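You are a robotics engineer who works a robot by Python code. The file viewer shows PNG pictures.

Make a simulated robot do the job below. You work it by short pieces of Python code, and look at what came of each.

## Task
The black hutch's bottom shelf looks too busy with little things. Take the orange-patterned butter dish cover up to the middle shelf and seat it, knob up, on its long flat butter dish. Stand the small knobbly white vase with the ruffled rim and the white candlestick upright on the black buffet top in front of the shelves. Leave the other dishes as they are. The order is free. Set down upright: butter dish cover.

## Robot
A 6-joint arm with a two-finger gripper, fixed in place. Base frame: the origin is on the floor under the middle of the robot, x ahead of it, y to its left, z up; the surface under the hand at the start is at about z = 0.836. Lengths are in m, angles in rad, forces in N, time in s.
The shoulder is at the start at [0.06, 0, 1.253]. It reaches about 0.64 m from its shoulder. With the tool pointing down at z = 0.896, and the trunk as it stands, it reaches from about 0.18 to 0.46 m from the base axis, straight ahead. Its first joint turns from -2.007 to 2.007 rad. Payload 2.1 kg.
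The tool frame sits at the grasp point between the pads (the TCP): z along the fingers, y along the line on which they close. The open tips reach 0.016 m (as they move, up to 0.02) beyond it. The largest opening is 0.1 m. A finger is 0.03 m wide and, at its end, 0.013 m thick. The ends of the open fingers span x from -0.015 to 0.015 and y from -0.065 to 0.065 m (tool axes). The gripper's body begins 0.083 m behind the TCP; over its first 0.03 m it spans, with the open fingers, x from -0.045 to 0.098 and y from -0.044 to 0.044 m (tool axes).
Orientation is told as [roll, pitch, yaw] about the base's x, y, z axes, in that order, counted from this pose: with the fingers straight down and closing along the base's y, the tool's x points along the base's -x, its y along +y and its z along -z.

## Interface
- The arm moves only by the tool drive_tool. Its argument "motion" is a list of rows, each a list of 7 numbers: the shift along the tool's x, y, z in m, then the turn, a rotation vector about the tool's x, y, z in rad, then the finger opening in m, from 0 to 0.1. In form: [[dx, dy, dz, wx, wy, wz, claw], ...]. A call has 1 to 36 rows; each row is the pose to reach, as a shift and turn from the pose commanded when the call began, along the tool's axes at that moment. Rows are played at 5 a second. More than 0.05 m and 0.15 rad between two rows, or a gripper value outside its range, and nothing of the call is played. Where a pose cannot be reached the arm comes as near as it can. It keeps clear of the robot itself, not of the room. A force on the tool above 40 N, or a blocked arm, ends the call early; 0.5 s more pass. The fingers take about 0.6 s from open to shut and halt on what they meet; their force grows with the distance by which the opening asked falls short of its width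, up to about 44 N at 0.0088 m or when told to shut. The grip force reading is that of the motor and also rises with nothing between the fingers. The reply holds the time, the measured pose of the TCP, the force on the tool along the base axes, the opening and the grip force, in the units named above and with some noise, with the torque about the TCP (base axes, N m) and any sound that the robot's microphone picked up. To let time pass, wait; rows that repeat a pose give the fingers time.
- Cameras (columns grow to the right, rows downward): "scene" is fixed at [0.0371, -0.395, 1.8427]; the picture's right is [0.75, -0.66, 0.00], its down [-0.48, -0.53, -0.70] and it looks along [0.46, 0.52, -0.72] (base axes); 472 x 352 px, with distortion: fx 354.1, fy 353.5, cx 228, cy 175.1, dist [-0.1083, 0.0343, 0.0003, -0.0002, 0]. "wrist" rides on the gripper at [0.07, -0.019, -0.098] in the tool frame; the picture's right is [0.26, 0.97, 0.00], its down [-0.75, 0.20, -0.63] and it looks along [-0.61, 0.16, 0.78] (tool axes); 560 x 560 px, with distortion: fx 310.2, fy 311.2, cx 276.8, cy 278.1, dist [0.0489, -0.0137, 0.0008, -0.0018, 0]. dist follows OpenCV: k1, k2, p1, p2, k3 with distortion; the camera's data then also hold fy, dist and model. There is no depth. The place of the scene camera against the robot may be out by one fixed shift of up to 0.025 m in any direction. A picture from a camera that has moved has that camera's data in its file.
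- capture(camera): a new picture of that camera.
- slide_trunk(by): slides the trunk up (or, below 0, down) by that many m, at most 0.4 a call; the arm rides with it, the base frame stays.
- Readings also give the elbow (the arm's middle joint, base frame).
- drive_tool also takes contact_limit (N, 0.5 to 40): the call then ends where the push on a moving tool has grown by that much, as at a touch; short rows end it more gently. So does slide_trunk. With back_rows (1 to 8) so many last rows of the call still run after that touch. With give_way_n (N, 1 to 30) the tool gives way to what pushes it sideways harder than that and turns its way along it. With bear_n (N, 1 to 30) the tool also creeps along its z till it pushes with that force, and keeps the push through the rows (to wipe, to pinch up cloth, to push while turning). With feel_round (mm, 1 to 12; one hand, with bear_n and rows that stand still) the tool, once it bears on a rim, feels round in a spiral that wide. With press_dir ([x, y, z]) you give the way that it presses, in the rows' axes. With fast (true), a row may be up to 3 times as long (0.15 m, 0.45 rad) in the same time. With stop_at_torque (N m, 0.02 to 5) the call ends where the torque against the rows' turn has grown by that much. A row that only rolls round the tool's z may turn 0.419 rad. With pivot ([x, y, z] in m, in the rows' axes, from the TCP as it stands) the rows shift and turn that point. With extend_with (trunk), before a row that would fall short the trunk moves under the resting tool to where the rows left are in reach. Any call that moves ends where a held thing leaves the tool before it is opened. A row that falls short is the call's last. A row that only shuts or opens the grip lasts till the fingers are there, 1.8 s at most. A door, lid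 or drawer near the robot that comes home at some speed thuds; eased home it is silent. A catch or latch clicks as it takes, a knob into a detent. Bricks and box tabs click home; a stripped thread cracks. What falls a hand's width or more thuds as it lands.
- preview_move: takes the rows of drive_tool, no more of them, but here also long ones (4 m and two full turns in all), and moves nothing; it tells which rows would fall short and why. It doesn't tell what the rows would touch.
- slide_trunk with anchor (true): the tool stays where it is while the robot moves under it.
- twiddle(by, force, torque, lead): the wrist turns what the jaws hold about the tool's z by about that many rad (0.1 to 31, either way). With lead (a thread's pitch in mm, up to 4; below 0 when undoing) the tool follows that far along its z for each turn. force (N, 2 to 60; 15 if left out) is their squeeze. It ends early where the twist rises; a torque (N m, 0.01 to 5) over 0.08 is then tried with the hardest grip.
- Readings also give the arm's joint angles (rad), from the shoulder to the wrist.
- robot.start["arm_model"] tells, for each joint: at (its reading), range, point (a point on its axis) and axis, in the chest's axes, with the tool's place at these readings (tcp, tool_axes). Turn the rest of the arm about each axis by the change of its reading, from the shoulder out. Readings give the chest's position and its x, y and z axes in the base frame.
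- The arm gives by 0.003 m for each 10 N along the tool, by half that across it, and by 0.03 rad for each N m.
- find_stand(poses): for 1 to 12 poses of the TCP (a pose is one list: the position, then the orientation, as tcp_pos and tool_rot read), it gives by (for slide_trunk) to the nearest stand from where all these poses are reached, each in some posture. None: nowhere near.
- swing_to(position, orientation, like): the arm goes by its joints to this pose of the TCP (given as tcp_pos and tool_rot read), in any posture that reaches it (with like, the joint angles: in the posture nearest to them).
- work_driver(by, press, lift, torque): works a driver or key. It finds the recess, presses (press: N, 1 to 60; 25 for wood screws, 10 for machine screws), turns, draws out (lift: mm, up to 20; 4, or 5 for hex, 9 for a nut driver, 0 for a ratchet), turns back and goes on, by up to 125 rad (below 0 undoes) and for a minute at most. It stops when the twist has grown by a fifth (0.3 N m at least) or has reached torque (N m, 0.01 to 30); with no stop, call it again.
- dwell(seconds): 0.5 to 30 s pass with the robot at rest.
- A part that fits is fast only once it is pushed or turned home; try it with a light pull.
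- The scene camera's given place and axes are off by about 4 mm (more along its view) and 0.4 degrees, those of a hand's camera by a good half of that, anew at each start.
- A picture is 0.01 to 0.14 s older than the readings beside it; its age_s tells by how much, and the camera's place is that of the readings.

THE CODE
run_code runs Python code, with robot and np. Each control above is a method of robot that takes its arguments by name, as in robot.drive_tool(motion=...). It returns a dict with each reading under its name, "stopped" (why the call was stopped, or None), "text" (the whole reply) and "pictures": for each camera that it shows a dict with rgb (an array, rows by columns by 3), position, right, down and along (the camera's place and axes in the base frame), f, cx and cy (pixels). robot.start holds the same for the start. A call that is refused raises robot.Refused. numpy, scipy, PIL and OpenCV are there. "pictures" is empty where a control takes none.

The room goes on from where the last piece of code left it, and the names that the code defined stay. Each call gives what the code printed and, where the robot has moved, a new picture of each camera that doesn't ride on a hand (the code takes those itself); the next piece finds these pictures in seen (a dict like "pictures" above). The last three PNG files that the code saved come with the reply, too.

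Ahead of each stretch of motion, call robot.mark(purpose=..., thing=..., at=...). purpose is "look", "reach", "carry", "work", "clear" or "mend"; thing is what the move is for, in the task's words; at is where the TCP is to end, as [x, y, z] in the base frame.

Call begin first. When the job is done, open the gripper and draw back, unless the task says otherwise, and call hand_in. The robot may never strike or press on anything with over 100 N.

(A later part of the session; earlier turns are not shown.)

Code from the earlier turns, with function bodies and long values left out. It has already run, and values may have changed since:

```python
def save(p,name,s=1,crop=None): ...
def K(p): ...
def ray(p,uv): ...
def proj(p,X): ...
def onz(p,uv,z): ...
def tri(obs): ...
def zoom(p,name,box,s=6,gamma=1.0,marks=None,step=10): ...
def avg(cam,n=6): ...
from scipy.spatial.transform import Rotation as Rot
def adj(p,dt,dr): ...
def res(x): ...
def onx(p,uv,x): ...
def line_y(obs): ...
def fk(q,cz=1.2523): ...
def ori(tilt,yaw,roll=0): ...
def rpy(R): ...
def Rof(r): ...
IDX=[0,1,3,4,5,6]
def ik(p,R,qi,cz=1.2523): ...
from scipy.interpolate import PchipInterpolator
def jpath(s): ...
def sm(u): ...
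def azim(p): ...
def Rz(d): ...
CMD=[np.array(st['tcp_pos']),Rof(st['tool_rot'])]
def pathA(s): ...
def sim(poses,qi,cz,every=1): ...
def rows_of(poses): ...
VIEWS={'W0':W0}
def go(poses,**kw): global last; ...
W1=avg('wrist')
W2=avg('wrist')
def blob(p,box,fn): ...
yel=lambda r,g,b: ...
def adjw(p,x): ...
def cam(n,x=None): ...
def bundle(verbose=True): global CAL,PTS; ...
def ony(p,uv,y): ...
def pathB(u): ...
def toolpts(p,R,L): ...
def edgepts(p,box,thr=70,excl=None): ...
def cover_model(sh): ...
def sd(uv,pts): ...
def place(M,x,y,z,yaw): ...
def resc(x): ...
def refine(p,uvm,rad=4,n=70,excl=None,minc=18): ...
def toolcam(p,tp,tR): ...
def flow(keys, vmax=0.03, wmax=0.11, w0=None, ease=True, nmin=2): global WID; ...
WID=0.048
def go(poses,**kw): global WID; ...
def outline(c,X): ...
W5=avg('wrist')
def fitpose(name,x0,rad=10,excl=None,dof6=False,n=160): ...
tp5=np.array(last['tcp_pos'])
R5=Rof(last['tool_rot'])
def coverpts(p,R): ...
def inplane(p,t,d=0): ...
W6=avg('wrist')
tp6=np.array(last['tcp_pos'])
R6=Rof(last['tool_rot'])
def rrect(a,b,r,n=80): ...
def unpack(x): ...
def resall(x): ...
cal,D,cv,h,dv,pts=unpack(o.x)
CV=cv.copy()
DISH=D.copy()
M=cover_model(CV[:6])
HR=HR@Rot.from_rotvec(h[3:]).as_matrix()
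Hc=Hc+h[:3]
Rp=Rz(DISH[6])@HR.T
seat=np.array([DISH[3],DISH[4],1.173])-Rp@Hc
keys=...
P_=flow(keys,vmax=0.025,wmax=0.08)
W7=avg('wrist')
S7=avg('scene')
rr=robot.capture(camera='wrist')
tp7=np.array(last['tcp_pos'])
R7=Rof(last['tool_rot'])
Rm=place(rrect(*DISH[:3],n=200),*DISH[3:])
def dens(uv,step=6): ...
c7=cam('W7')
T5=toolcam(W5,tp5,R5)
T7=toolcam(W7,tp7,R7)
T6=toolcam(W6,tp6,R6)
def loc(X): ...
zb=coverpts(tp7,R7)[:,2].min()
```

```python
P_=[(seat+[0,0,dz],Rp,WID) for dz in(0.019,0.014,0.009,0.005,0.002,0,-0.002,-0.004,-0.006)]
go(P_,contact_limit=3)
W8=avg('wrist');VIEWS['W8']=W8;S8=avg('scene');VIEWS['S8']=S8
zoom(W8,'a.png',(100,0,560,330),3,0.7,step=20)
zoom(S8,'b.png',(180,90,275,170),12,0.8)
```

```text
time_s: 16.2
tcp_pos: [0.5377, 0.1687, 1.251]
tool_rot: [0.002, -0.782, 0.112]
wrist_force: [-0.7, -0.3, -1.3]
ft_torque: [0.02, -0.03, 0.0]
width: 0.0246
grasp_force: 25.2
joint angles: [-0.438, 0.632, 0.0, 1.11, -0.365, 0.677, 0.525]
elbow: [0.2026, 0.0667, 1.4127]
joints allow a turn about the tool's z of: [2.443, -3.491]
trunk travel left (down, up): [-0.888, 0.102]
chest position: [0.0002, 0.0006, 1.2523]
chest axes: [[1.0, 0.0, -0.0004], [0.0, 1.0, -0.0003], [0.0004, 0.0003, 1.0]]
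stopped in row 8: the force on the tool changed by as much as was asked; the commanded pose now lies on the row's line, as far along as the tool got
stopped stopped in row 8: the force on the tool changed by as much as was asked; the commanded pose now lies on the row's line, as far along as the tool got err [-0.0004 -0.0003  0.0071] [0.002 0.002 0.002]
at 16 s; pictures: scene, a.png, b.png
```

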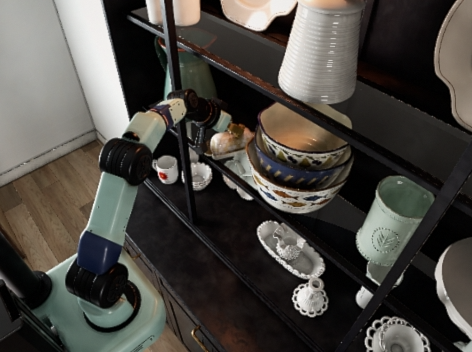

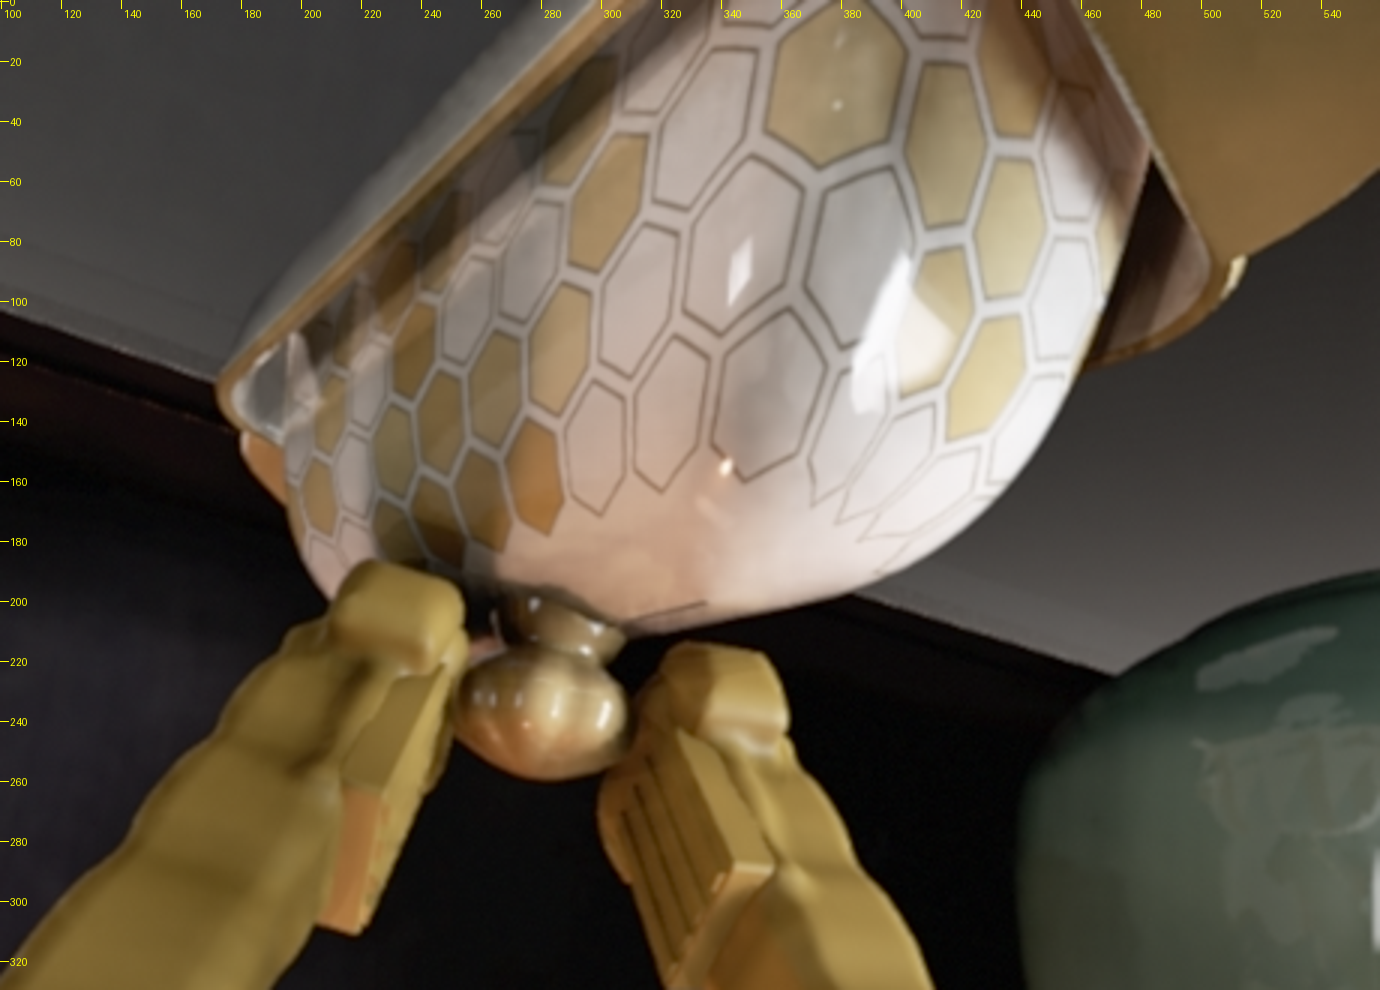

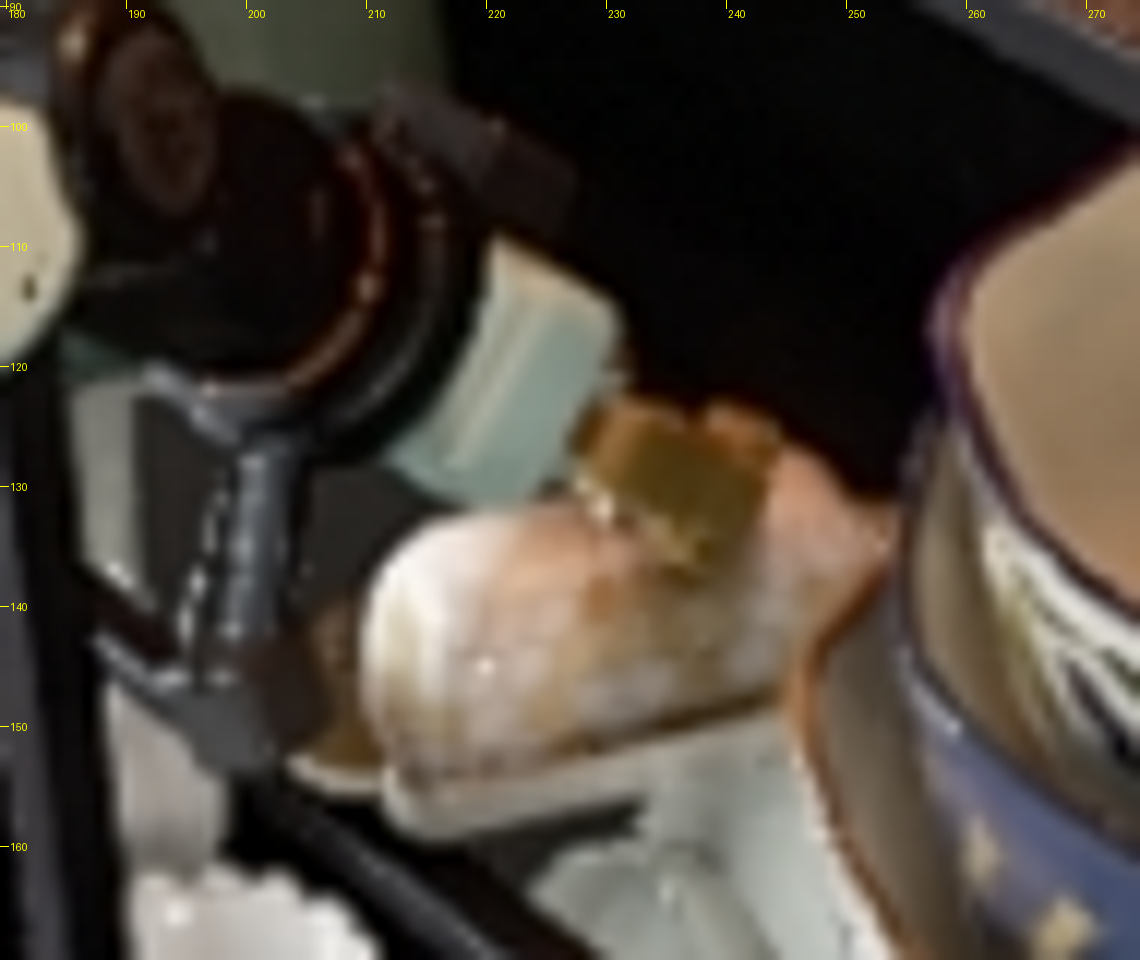

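```python
zoom(W1,'a.png',(0,110,180,260),7,0.9)
zoom(W2,'b.png',(0,0,140,180),6,0.9)
zoom(S8,'c.png',(250,212,335,322),11,1.2,step=5)
```

```text
at 16 s; pictures: a.png, b.png, c.png
```

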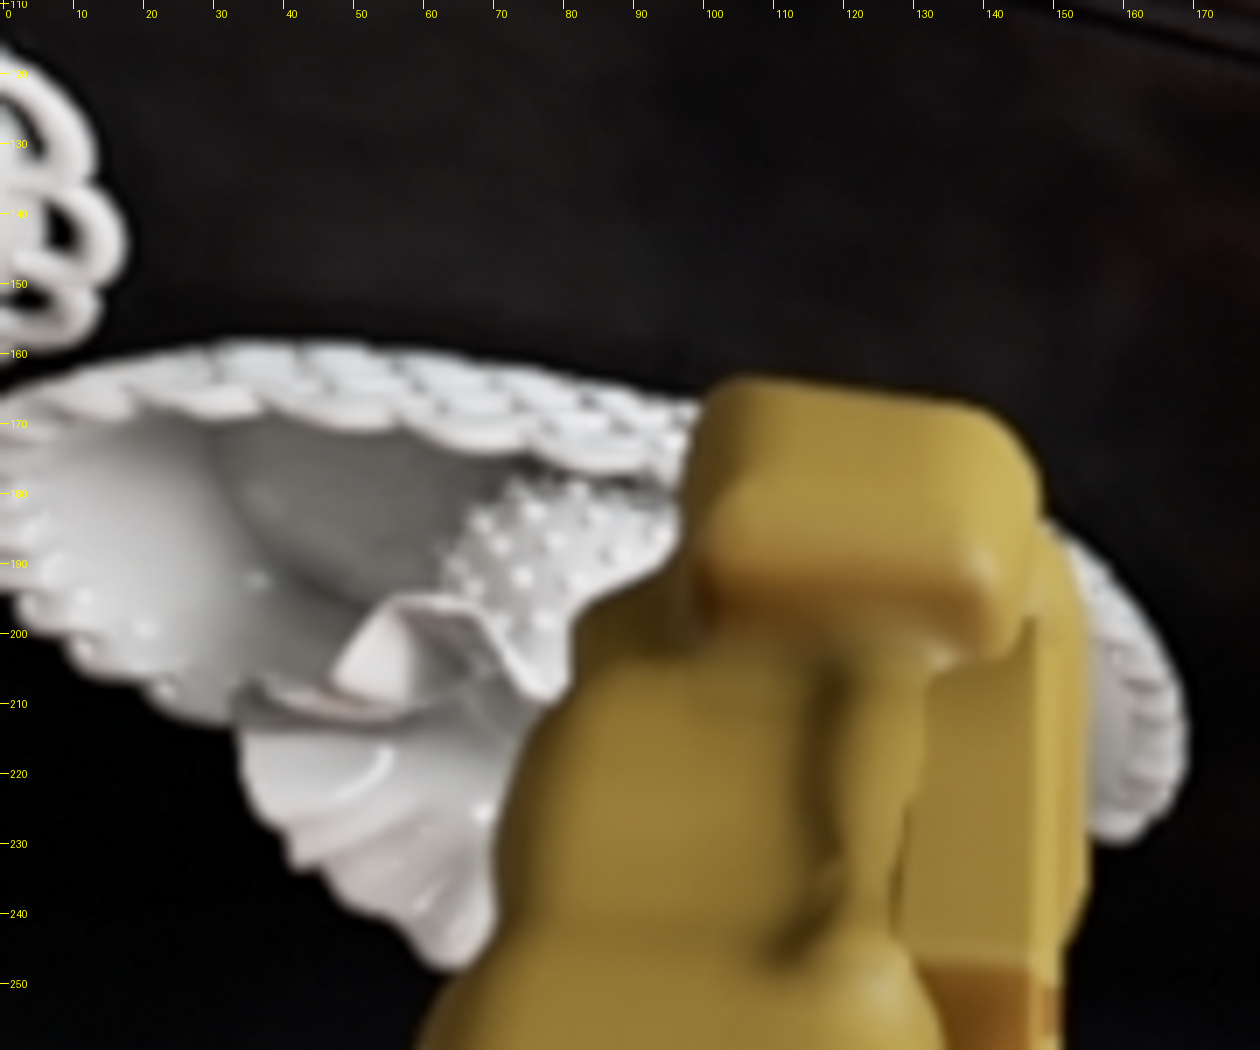

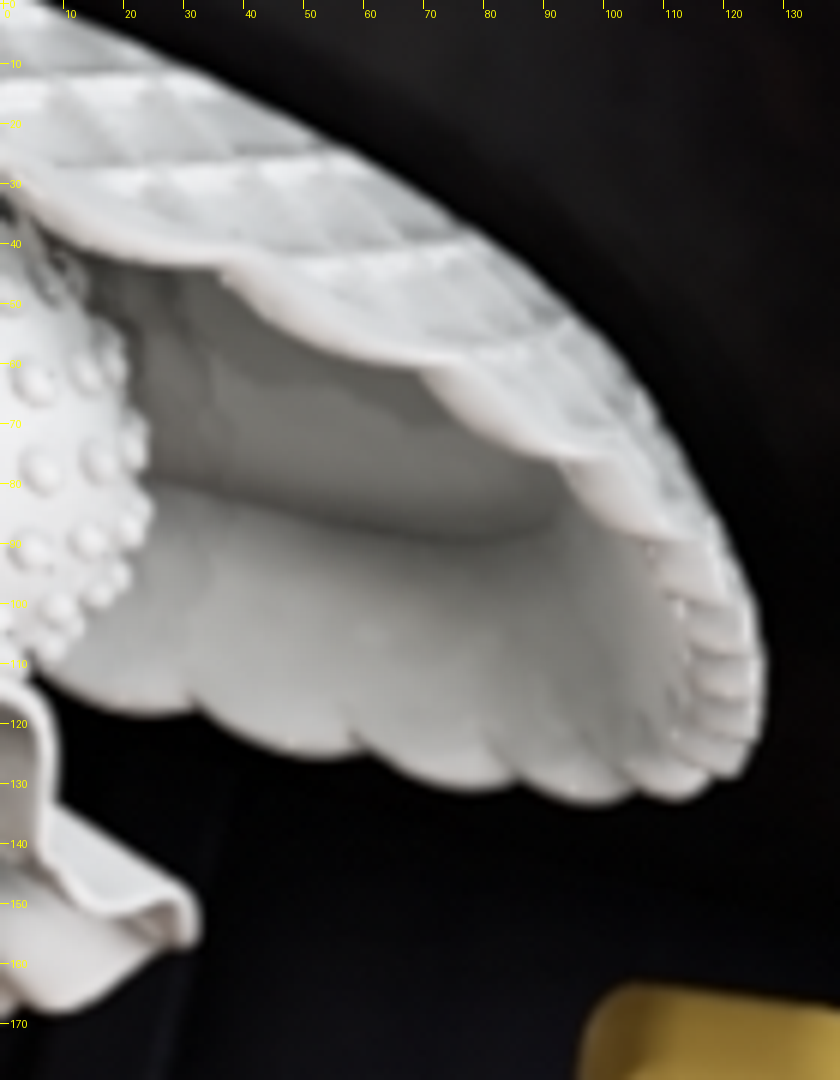

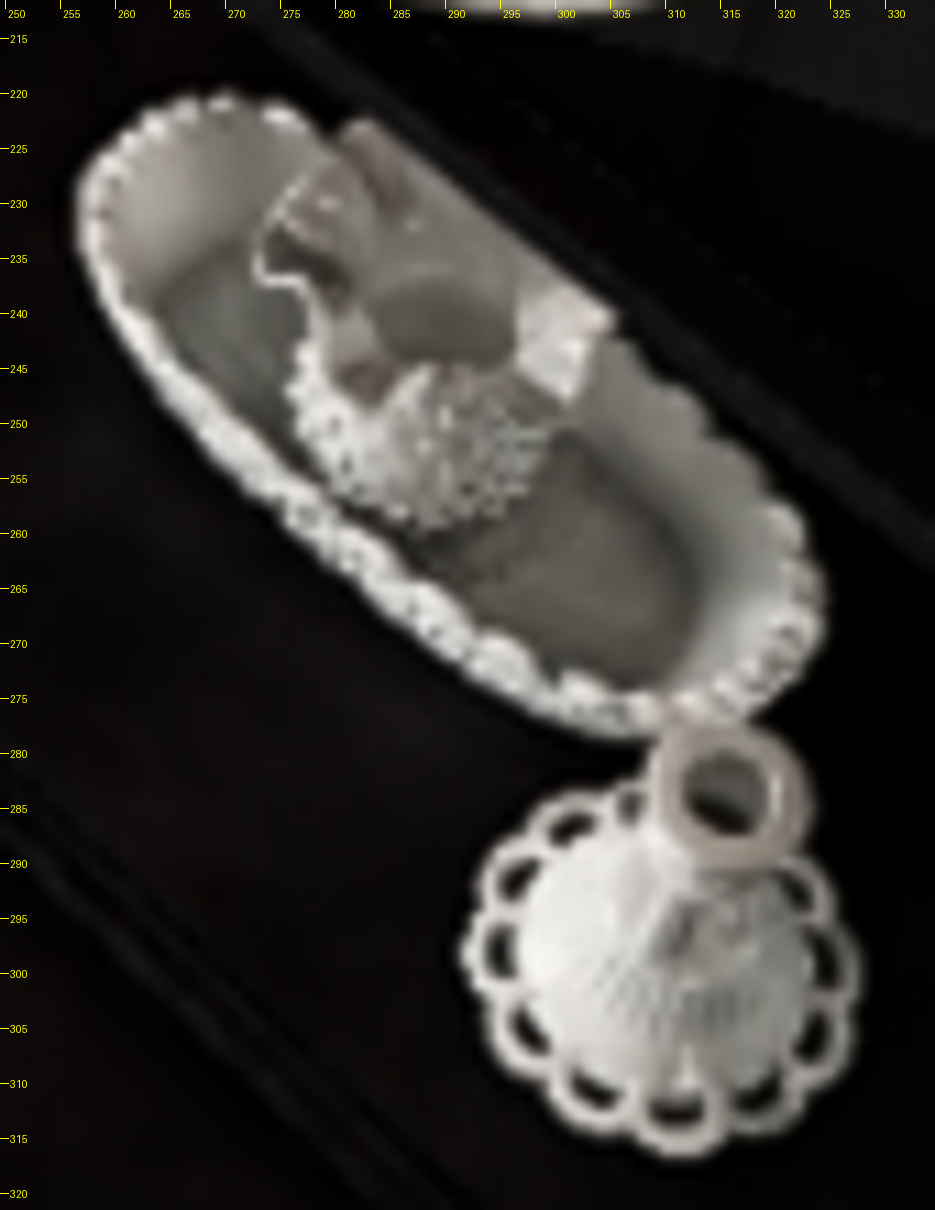

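```python
cS=cam('S8');c1=cam('W1');c2=cam('W2');c0=cam('W0')
for z in(0.89,0.90,0.91): print('body',z,onz(cS,(287.5,248),z),onz(c1,(85,197),z))
for z in(0.93,0.94,0.95): print('mouth',z,onz(cS,(289,235.5),z),onz(cS,(273,235.5),z),onz(cS,(305,240),z))
print('ruffle far left',tri([(cS,(282,222.5)),(c2,(10,168))]),'left',tri([(cS,(273,236)),(c2,(8,118))]))
for z in(0.89,0.90):
    print('oval',z,[onz(cS,uv,z).round(3).tolist() for uv in[(259,225),(321,273),(281,257),(305,242)]])
print('oval left end',tri([(cS,(259,225)),(c1,(166,222)),(c2,(125,118))]))
print('candle foot',[onz(cS,uv,0.862).round(4).tolist() for uv in[(291.5,298),(328,300),(311,317),(309.7,299)]],'top',[onz(cS,uv,0.959).round(4).tolist() for uv in[(308.3,283),(323.5,284),(315.7,283.5)]])
```

```text
body 0.89 [ 0.5692 -0.061   0.89  ] [ 0.57   -0.0737  0.89  ]
body 0.9 [ 0.5636 -0.0645  0.9   ] [ 0.5617 -0.0695  0.9   ]
body 0.91 [ 0.5579 -0.0679  0.91  ] [ 0.5535 -0.0653  0.91  ]
mouth 0.93 [ 0.5837 -0.0478  0.93  ] [ 0.5473 -0.0146  0.93  ] [ 0.6075 -0.0918  0.93  ]
mouth 0.94 [ 0.5776 -0.0515  0.94  ] [ 0.5416 -0.0187  0.94  ] [ 0.6011 -0.0951  0.94  ]
mouth 0.95 [ 0.5716 -0.0553  0.95  ] [ 0.5359 -0.0228  0.95  ] [ 0.5948 -0.0983  0.95  ]
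ruffle far left (array([ 0.5708, -0.0222,  0.9853]), [0.0013, 0.0013]) left (array([ 0.5358, -0.0223,  0.9572]), [0.0058, 0.0058])
oval 0.89 [[0.566, 0.061, 0.89], [0.578, -0.187, 0.89], [0.53, -0.069, 0.89], [0.627, -0.084, 0.89]]
oval 0.9 [[0.56, 0.057, 0.9], [0.572, -0.189, 0.9], [0.525, -0.073, 0.9], [0.621, -0.087, 0.9]]
oval left end (array([0.5617, 0.055 , 0.9127]), [0.0078, 0.0089, 0.0024])
candle foot [[0.4664, -0.1738, 0.862], [0.5397, -0.2502, 0.862], [0.4641, -0.2491, 0.862], [0.503, -0.2118, 0.862]] top [[0.4889, -0.1971, 0.959], [0.5169, -0.227, 0.959], [0.5025, -0.2117, 0.959]]
at 16 s; pictures: none, as the robot has not moved
```

```python
def ip(p,t,d=0,w=0.1): p=np.array(p,float);return p,ori(t,azim(p)+d),w
base=[ip([0.42,0.15,1.29],45,-10),ip([0.40,0.08,1.2],45),ip([0.40,0.0,1.1],45),ip([0.42,-0.04,1.0],50)]
for name,p,t,d in [('vase',[0.561,-0.066,0.905],50,0),('a',[0.33,0.0,0.88],50,0),('b',[0.33,0.06,0.88],50,0),('c',[0.33,-0.11,0.88],50,0),('d',[0.33,0.14,0.88],50,0),('e',[0.325,-0.27,0.92],50,0),('f',[0.325,-0.17,0.92],45,0),('g',[0.33,0.0,0.88],50,35),('h',[0.33,-0.05,0.88],45,0)]:
    K_=ip(p,t,d);q,e=ik(K_[0],K_[1],np.array([0,1.5,0,2,0,-1,0]));P=fk(q)[2]
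    print(name,q[IDX].round(2),round(e,3),'wrist',P[5].round(3),robot.preview_move(motion=rows_of(base+[ip(np.array(p)+[0.03,0,0.06],t,d),K_]))['text'])
```

```text
vase [ 0.13  1.63  1.02  0.   -0.38 -0.  ] 0.0 wrist [ 0.395 -0.044  1.046] would fall short: row 3 (row 3: the arm can't take that pose from this posture; short by 0.118 m and 0.227 rad; another posture of the arm reaches the last pose; with extend_with the robot looks for a place from which the rows are in reach)
a [-0.    1.71  2.15  0.   -1.59  0.  ] 0.0 wrist [0.162 0.    1.021] would fall short: row 3, 6 (row 3: the arm can't take that pose from this posture; short by 0.118 m and 0.227 rad; another posture of the arm reaches the last pose; with extend_with the robot looks for a place from which the rows are in reach)
b [-0.22  1.69  2.13  0.   -1.56  0.  ] 0.0 wrist [0.166 0.024 1.021] would fall short: row 3 (row 3: the arm can't take that pose from this posture; short by 0.118 m and 0.227 rad; another posture of the arm reaches the last pose; with extend_with the robot looks for a place from which the rows are in reach)
c [ 0.38  1.66  2.09  0.   -1.48  0.  ] 0.0 wrist [ 0.175 -0.047  1.021] would fall short: row 3 (row 3: the arm can't take that pose from this posture; short by 0.118 m and 0.227 rad; another posture of the arm reaches the last pose; with extend_with the robot looks for a place from which the rows are in reach)
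d [-0.48  1.63  2.05  0.   -1.42  0.  ] 0.0 wrist [0.181 0.063 1.021] would fall short: row 3 (row 3: the arm can't take that pose from this posture; short by 0.118 m and 0.227 rad; another posture of the arm reaches the last pose; with extend_with the robot looks for a place from which the rows are in reach)
e [ 0.79  1.38  1.96  0.   -1.07 -0.  ] 0.0 wrist [ 0.208 -0.15   1.061] would fall short: row 3 (row 3: the arm can't take that pose from this posture; short by 0.118 m and 0.227 rad; another posture of the arm reaches the last pose; with extend_with the robot looks for a place from which the rows are in reach)
f [ 0.57  1.36  2.23  0.   -1.23  0.  ] 0.0 wrist [ 0.195 -0.086  1.075] would fall short: row 3 (row 3: the arm can't take that pose from this posture; short by 0.118 m and 0.227 rad; another posture of the arm reaches the last pose; with extend_with the robot looks for a place from which the rows are in reach)
g [ 0.63  1.59  1.96 -0.98 -1.06 -0.45] 0.0 wrist [ 0.193 -0.096  1.021] would fall short: row 3 (row 3: the arm can't take that pose from this posture; short by 0.118 m and 0.227 rad; another posture of the arm reaches the last pose; with extend_with the robot looks for a place from which the rows are in reach)
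h [ 0.18  1.61  2.18  0.   -1.43  0.  ] 0.0 wrist [ 0.178 -0.022  1.035] would fall short: row 3 (row 3: the arm can't take that pose from this posture; short by 0.118 m and 0.227 rad; another posture of the arm reaches the last pose; with extend_with the robot looks for a place from which the rows are in reach)
at 16 s; pictures: scene
```

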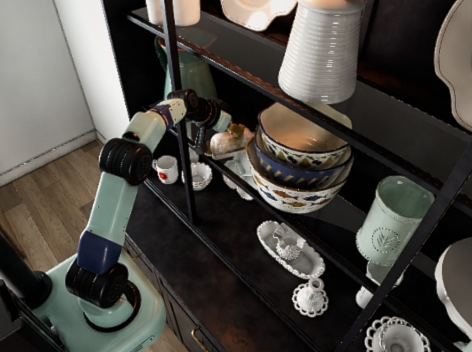

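```python
robot.mark(purpose='clear',thing='butter dish cover',at=[0.43,0.148,1.287])
p8=CMD[0].copy();CMD[1]=Rp
rel=[(p8,Rp,0.05)]
WID=0.05
K1=[(p8-0.03*Rp[:,2],Rp,0.05),(np.array([0.47,0.156,1.289]),ori(44,8),0.05),(np.array([0.425,0.143,1.28]),ori(42,11),0.05)]
P_=rel+flow(K1,vmax=0.03)
sim(P_,np.array(last['joint angles']),1.2523)
go(P_)
W9=avg('wrist');VIEWS['W9']=W9;S9=avg('scene');VIEWS['S9']=S9
Xs=place(M,DISH[3],DISH[4],1.173,DISH[6])
zoom(W9,'a.png',(100,0,460,330),3,0.7,marks=np.vstack([dens(outline(cam('W9'),Xs),8)]),step=20)
zoom(S9,'b.png',(180,100,275,170),12,0.8,marks=dens(outline(cam('S9'),Xs),3))
```

```text
0 [0.538 0.169 1.251] [ -0. -45.   6.] [-0.44  0.64  1.1  -0.37  0.68  0.53] 0.0 wr [0.384 0.152 1.406] cam [0.422 0.137 1.271]
1 [0.528 0.168 1.262] [ -0. -45.   6.] [-0.45  0.58  1.14 -0.37  0.7   0.53] 0.0 wr [0.375 0.151 1.417] cam [0.413 0.136 1.282]
2 [0.509 0.165 1.277] [ -0. -45.   7.] [-0.46  0.47  1.25 -0.39  0.7   0.55] 0.0 wr [0.355 0.148 1.432] cam [0.393 0.133 1.297]
3 [0.484 0.16  1.287] [ -0. -44.   7.] [-0.48  0.35  1.39 -0.38  0.7   0.55] 0.0 wr [0.333 0.14  1.443] cam [0.369 0.126 1.308]
4 [0.46  0.153 1.289] [  0. -44.   8.] [-0.48  0.23  1.54 -0.37  0.67  0.55] 0.0 wr [0.311 0.131 1.447] cam [0.346 0.117 1.311]
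5 [0.436 0.146 1.284] [ -0. -43.  10.] [-0.48  0.13  1.69 -0.35  0.64  0.52] 0.0 wr [0.29  0.12  1.445] cam [0.323 0.107 1.309]
6 [0.425 0.143 1.28 ] [ -0. -42.  11.] [-0.48  0.08  1.76 -0.34  0.61  0.5 ] 0.0 wr [0.281 0.115 1.443] cam [0.313 0.102 1.306]
time_s: 18.5
tcp_pos: [0.4243, 0.1423, 1.2774]
tool_rot: [-0.002, -0.735, 0.19]
wrist_force: [-0.1, 0.7, -0.1]
ft_torque: [-0.03, -0.01, -0.01]
width: 0.0503
grasp_force: 0.0
joint angles: [-0.48, 0.075, 0.0, 1.775, -0.344, 0.606, 0.504]
elbow: [0.0999, 0.0201, 1.4654]
joints allow a turn about the tool's z of: [2.443, -3.491]
trunk travel left (down, up): [-0.888, 0.102]
chest position: [-0.0002, 0.0005, 1.2523]
chest axes: [[1.0, 0.0, -0.0001], [0.0, 1.0, -0.0002], [0.0001, 0.0002, 1.0]]
stopped None err [-0.0007 -0.0007 -0.0026] [-0.001 -0.002 -0.003]
at 18 s; pictures: scene, a.png, b.png
```

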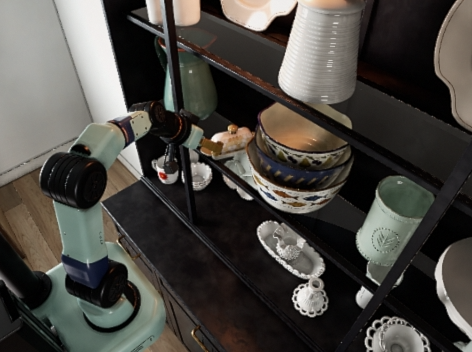

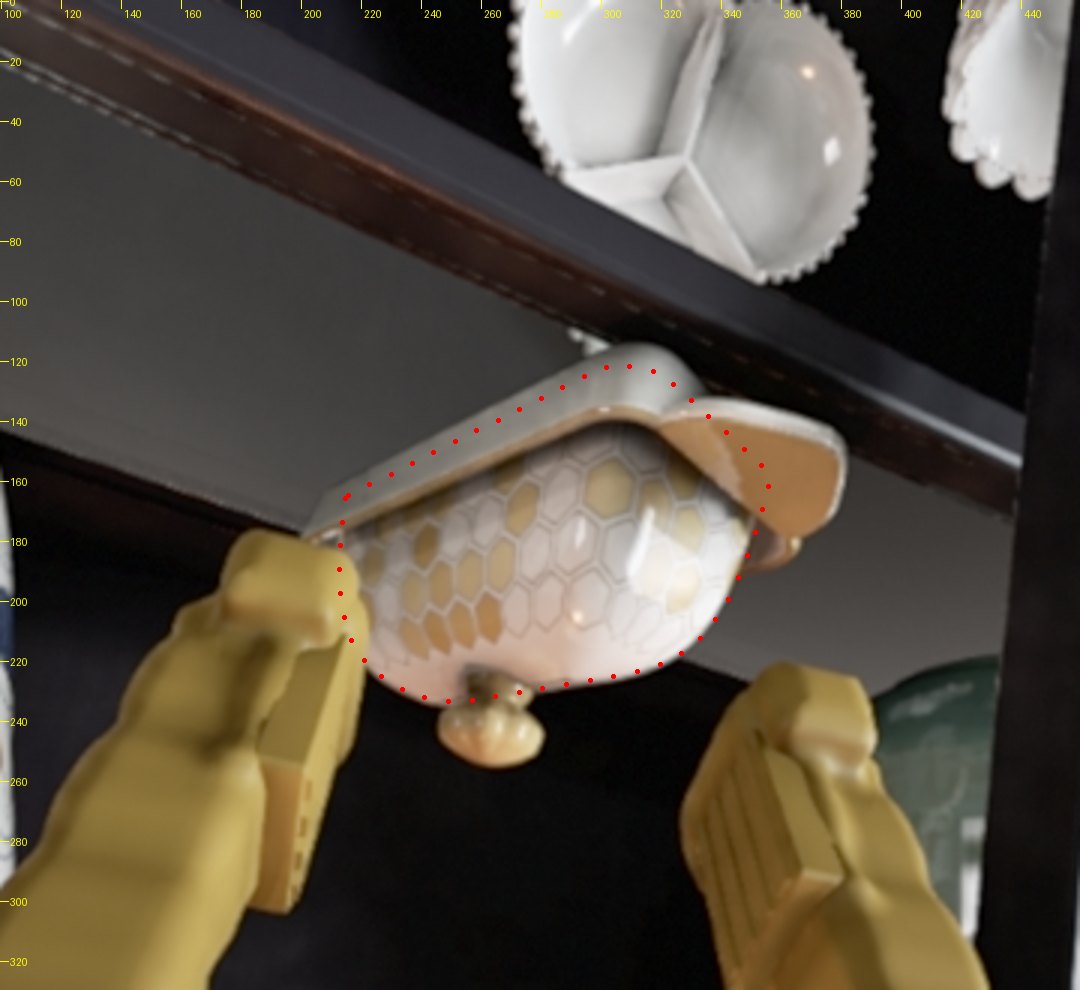

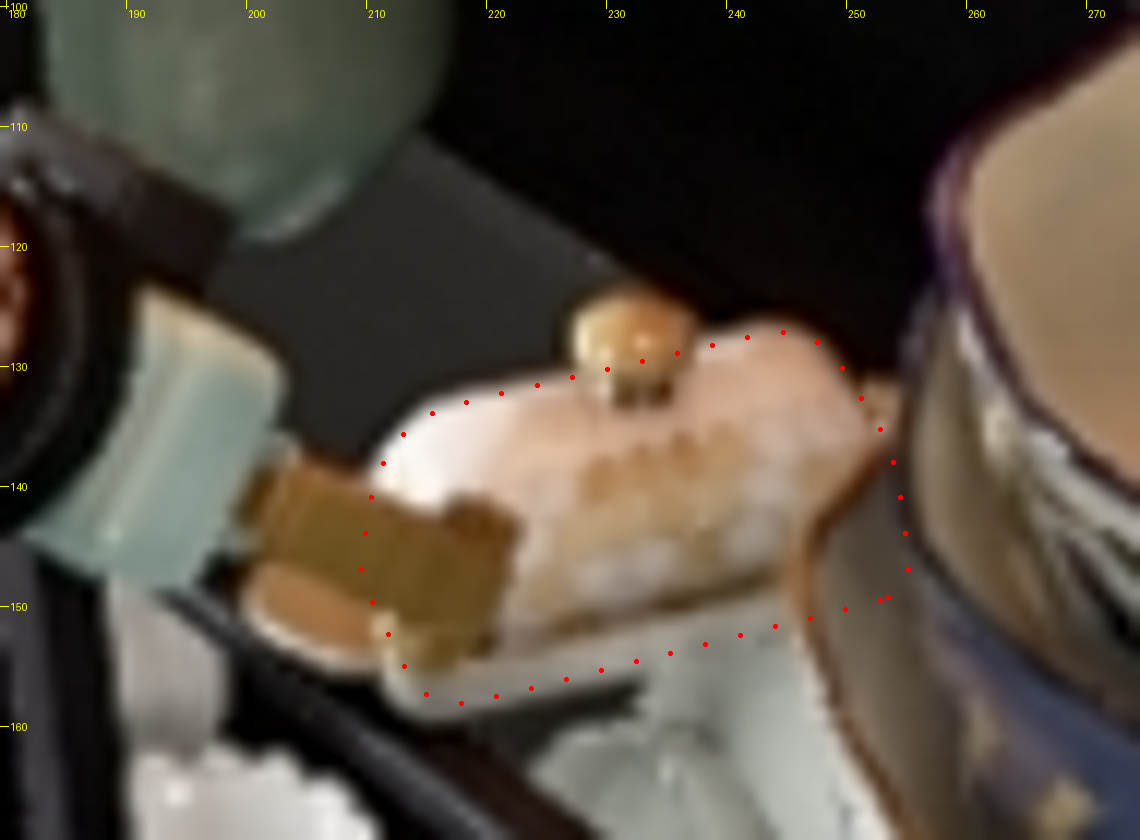

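```python
def flow_ip(keys,vmax=0.032,wmax=0.11,ease=True):
    # keys: (pos,tilt,yaw offset from the arm's plane,width); the hand stays in the arm's plane where the offset is 0
    e=np.degrees(rpy(CMD[1]))
    K_=[(CMD[0],-e[1],e[2]-azim(CMD[0]),WID)]+list(keys)
    A=np.array([[*k[0],k[1],k[2],k[3]] for k in K_],float)
    Rs=[ori(a[3],azim(a[:3])+a[4]) for a in A]
    ang=np.array([np.linalg.norm(Rot.from_matrix(Rs[i].T@Rs[i+1]).as_rotvec()) for i in range(len(A)-1)])
    d=np.maximum(np.linalg.norm(np.diff(A[:,:3],axis=0),axis=1)/vmax,ang/wmax)+1e-6
    s=np.r_[0,np.cumsum(d)];f=PchipInterpolator(s,A)
    n=max(2,int(np.ceil(s[-1]))+(1 if ease else 0));w=np.ones(n)
    if ease and n>2: w[0]=.55;w[-1]=.45
    return [(v[:3],ori(v[3],azim(v[:3])+v[4]),float(np.clip(v[5],0,0.1))) for v in f(np.cumsum(w)/w.sum()*s[-1])]
CS=np.array([0.503,-0.2118,0.947])
robot.mark(purpose='reach',thing='white candlestick',at=CS.tolist())
P_=flow_ip([([0.39,0.115,1.245],37,-4,0.06),([0.385,0.05,1.185],31,0,0.07),([0.392,-0.03,1.125],30,0,0.075),([0.405,-0.11,1.075],37,0,0.075)])
sim(P_,np.array(last['joint angles']),1.2523)
t=robot.preview_move(motion=rows_of(P_))['text'];print(t)
if t.startswith('every'):
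    go(P_)
    Wa=avg('wrist');VIEWS['Wa']=Wa
    zoom(Wa,'a.png',(0,0,560,560),2,0.7,step=20,marks=proj(cam('Wa'),[[0.5025,-0.2117,0.959],[0.561,-0.066,0.905]]))
```

```text
0 [0.411 0.136 1.27 ] [  0. -40.  13.] [-0.45  0.03  1.86 -0.27  0.58  0.4 ] 0.0 wr [0.273 0.104 1.436] cam [0.301 0.091 1.299]
1 [0.392 0.12  1.251] [  0. -38.  15.] [-0.4  -0.04  1.99 -0.16  0.54  0.24] 0.0 wr [0.263 0.085 1.424] cam [0.286 0.071 1.285]
2 [0.388 0.101 1.23 ] [  0. -35.  15.] [-0.33 -0.03  2.06 -0.09  0.5   0.13] 0.0 wr [0.266 0.069 1.409] cam [0.283 0.054 1.27 ]
3 [0.386 0.078 1.209] [  0. -33.  13.] [-0.24 -0.01  2.12 -0.03  0.46  0.05] 0.0 wr [0.271 0.052 1.393] cam [0.281 0.035 1.253]
4 [0.385 0.053 1.188] [  0. -31.   9.] [-0.16  0.03  2.17 -0.    0.4   0.  ] 0.0 wr [0.273 0.035 1.375] cam [0.279 0.017 1.236]
5 [0.386 0.029 1.168] [  0. -31.   5.] [-0.09  0.07  2.23 -0.    0.31  0.  ] 0.0 wr [0.275 0.019 1.357] cam [0.278 0.001 1.217]
6 [0.388 0.005 1.15 ] [  0. -30.   1.] [-0.02  0.13  2.26 -0.    0.23  0.01] 0.0 wr [0.278 0.003 1.339] cam [ 0.278 -0.016  1.199]
7 [ 0.391 -0.02   1.132] [ -0. -30.  -4.] [ 0.06  0.2   2.27 -0.01  0.15  0.01] 0.0 wr [ 0.282 -0.014  1.321] cam [ 0.28  -0.033  1.181]
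8 [ 0.394 -0.046  1.114] [  0. -30.  -8.] [ 0.14  0.28  2.27 -0.02  0.06  0.02] 0.0 wr [ 0.284 -0.031  1.303] cam [ 0.282 -0.05   1.163]
9 [ 0.398 -0.072  1.098] [ -0. -32. -12.] [ 0.21  0.36  2.28  0.01 -0.07 -0.01] 0.0 wr [ 0.283 -0.047  1.283] cam [ 0.285 -0.067  1.143]
10 [ 0.403 -0.098  1.082] [  0. -35. -16.] [ 0.28  0.46  2.28  0.   -0.22 -0.  ] 0.0 wr [ 0.281 -0.063  1.26 ] cam [ 0.288 -0.085  1.121]
11 [ 0.405 -0.11   1.075] [  0. -37. -18.] [ 0.31  0.51  2.28  0.   -0.29 -0.  ] 0.0 wr [ 0.28 -0.07  1.25] cam [ 0.29  -0.093  1.111]
every row is in reach
time_s: 21.9
tcp_pos: [0.405, -0.1096, 1.075]
tool_rot: [-0.001, -0.649, -0.305]
wrist_force: [0.3, 0.5, 0.3]
ft_torque: [0.07, -0.01, 0.03]
width: 0.0806
grasp_force: 0.0
joint angles: [0.309, 0.508, 0.0, 2.285, -0.002, -0.297, 0.0]
elbow: [0.1892, -0.0403, 1.4274]
joints allow a turn about the tool's z of: [2.967, -2.967]
trunk travel left (down, up): [-0.888, 0.102]
chest position: [-0.0003, 0.0003, 1.2523]
chest axes: [[1.0, 0.0, 0.0], [0.0, 1.0, -0.0001], [0.0, 0.0001, 1.0]]
stopped None err [0.     0.0004 0.    ] [-0.002 -0.003  0.003]
at 22 s; pictures: scene, a.png
```

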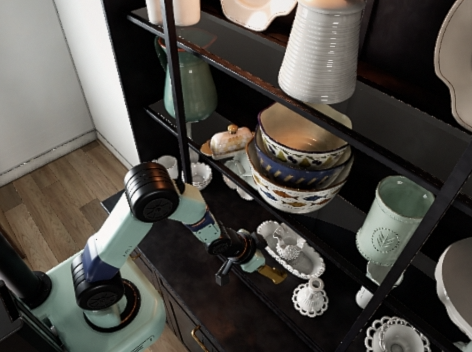

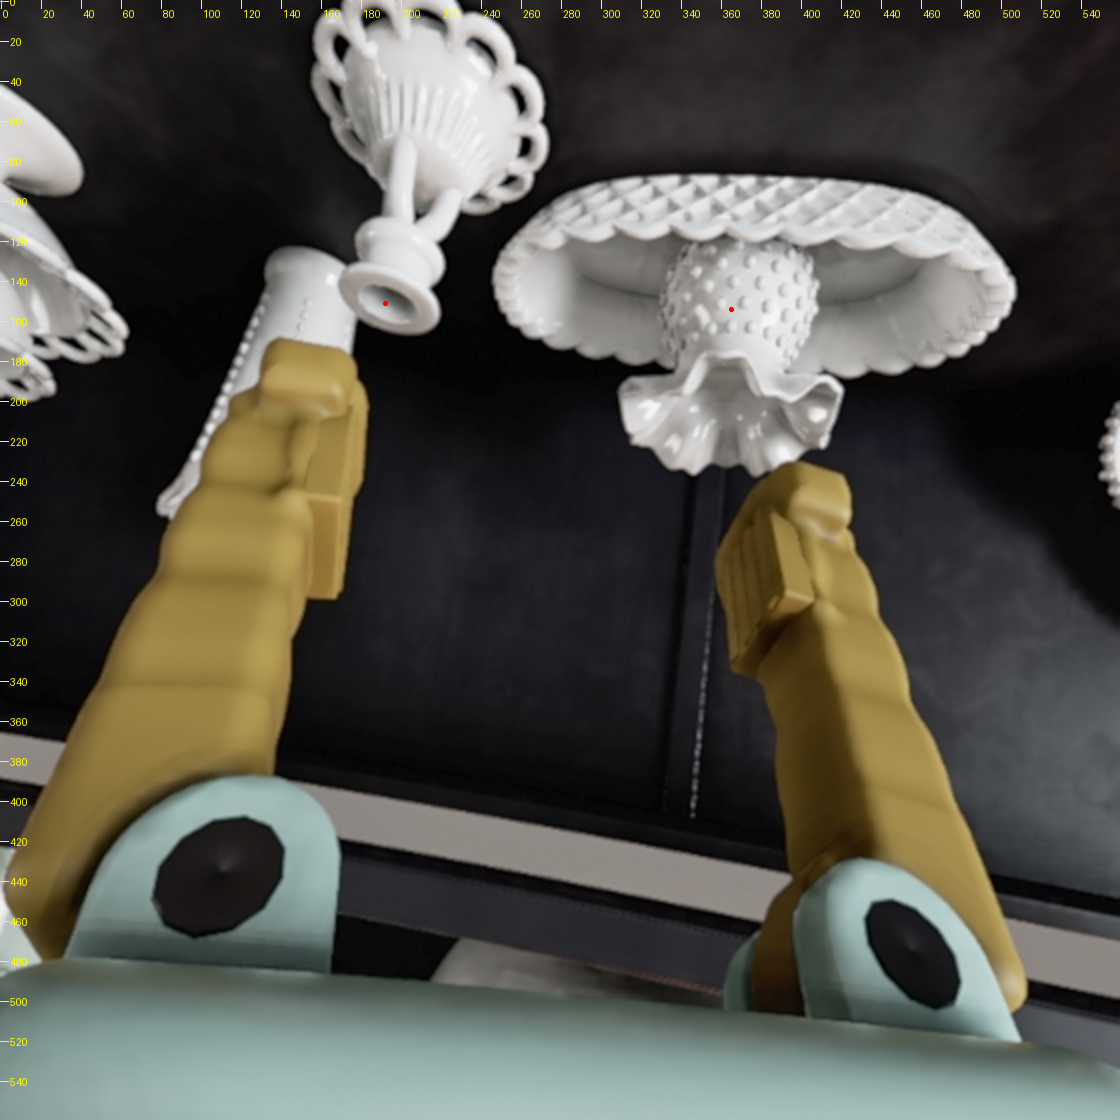

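```python
ct=tri([(cam('S'),(315.7,283.5)),(cam('W0'),(15.8,205.3)),(cam('Wa'),(194.3,148.3))]);print(ct)
CS=np.array([ct[0][0],ct[0][1],0.947]);Rc_=ori(45,azim(CS))
P_=flow_ip([([0.432,-0.165,1.025],43,0,0.072),(CS-0.06*Rc_[:,2],45,0,0.07)],vmax=0.028)
sim(P_,np.array(last['joint angles']),1.2523)
go(P_)
Wb=avg('wrist');VIEWS['Wb']=Wb
zoom(Wb,'a.png',(0,0,560,560),2,0.7,step=20,marks=proj(cam('Wb'),[ct[0],[0.561,-0.066,0.905]]))
zoom(Wb,'b.png',(190,80,370,290),6,1.0,marks=proj(cam('Wb'),[ct[0]+[0,0,-0.01*i] for i in range(6)]))
zoom(Wa,'c.png',(240,80,515,250),5,1.3)
```

```text
(array([ 0.5038, -0.2114,  0.9562]), [0.0003, 0.0007, 0.0007])
0 [ 0.408 -0.122  1.066] [  0. -38. -19.] [ 0.33  0.57  2.26  0.   -0.36 -0.  ] 0.0 wr [ 0.28  -0.077  1.237] cam [ 0.293 -0.102  1.099]
1 [ 0.417 -0.142  1.048] [ -0. -41. -22.] [ 0.38  0.69  2.2   0.   -0.46 -0.  ] 0.0 wr [ 0.284 -0.089  1.214] cam [ 0.301 -0.116  1.077]
2 [ 0.428 -0.159  1.031] [ -0. -42. -23.] [ 0.41  0.8   2.11  0.   -0.51 -0.  ] 0.0 wr [ 0.292 -0.1    1.193] cam [ 0.312 -0.13   1.056]
3 [ 0.44  -0.174  1.014] [  0. -44. -25.] [ 0.43  0.92  1.99  0.   -0.53 -0.  ] 0.0 wr [ 0.303 -0.111  1.172] cam [ 0.325 -0.142  1.037]
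4 [ 0.457 -0.188  0.997] [  0. -45. -25.] [ 0.44  1.03  1.84  0.   -0.51 -0.  ] 0.0 wr [ 0.318 -0.122  1.153] cam [ 0.342 -0.154  1.017]
5 [ 0.465 -0.193  0.989] [  0. -45. -25.] [ 0.44  1.08  1.76  0.   -0.49 -0.  ] 0.0 wr [ 0.326 -0.127  1.144] cam [ 0.35  -0.159  1.009]
time_s: 23.8
tcp_pos: [0.4652, -0.1933, 0.9897]
tool_rot: [0.004, -0.783, -0.447]
wrist_force: [-0.1, 0.9, -0.7]
ft_torque: [0.01, 0.01, 0.01]
width: 0.0705
grasp_force: 0.0
joint angles: [0.447, 1.084, 0.0, 1.763, -0.005, -0.489, 0.005]
elbow: [0.2482, -0.0894, 1.3275]
joints allow a turn about the tool's z of: [2.967, -2.967]
trunk travel left (down, up): [-0.888, 0.102]
chest position: [-0.0003, 0.0002, 1.2523]
chest axes: [[1.0, 0.0, 0.0], [0.0, 1.0, 0.0], [0.0, 0.0, 1.0]]
stopped None err [-0.0003 -0.0002  0.0003] [0.004 0.001 0.   ]
at 24 s; pictures: scene, a.png, b.png, c.png
```

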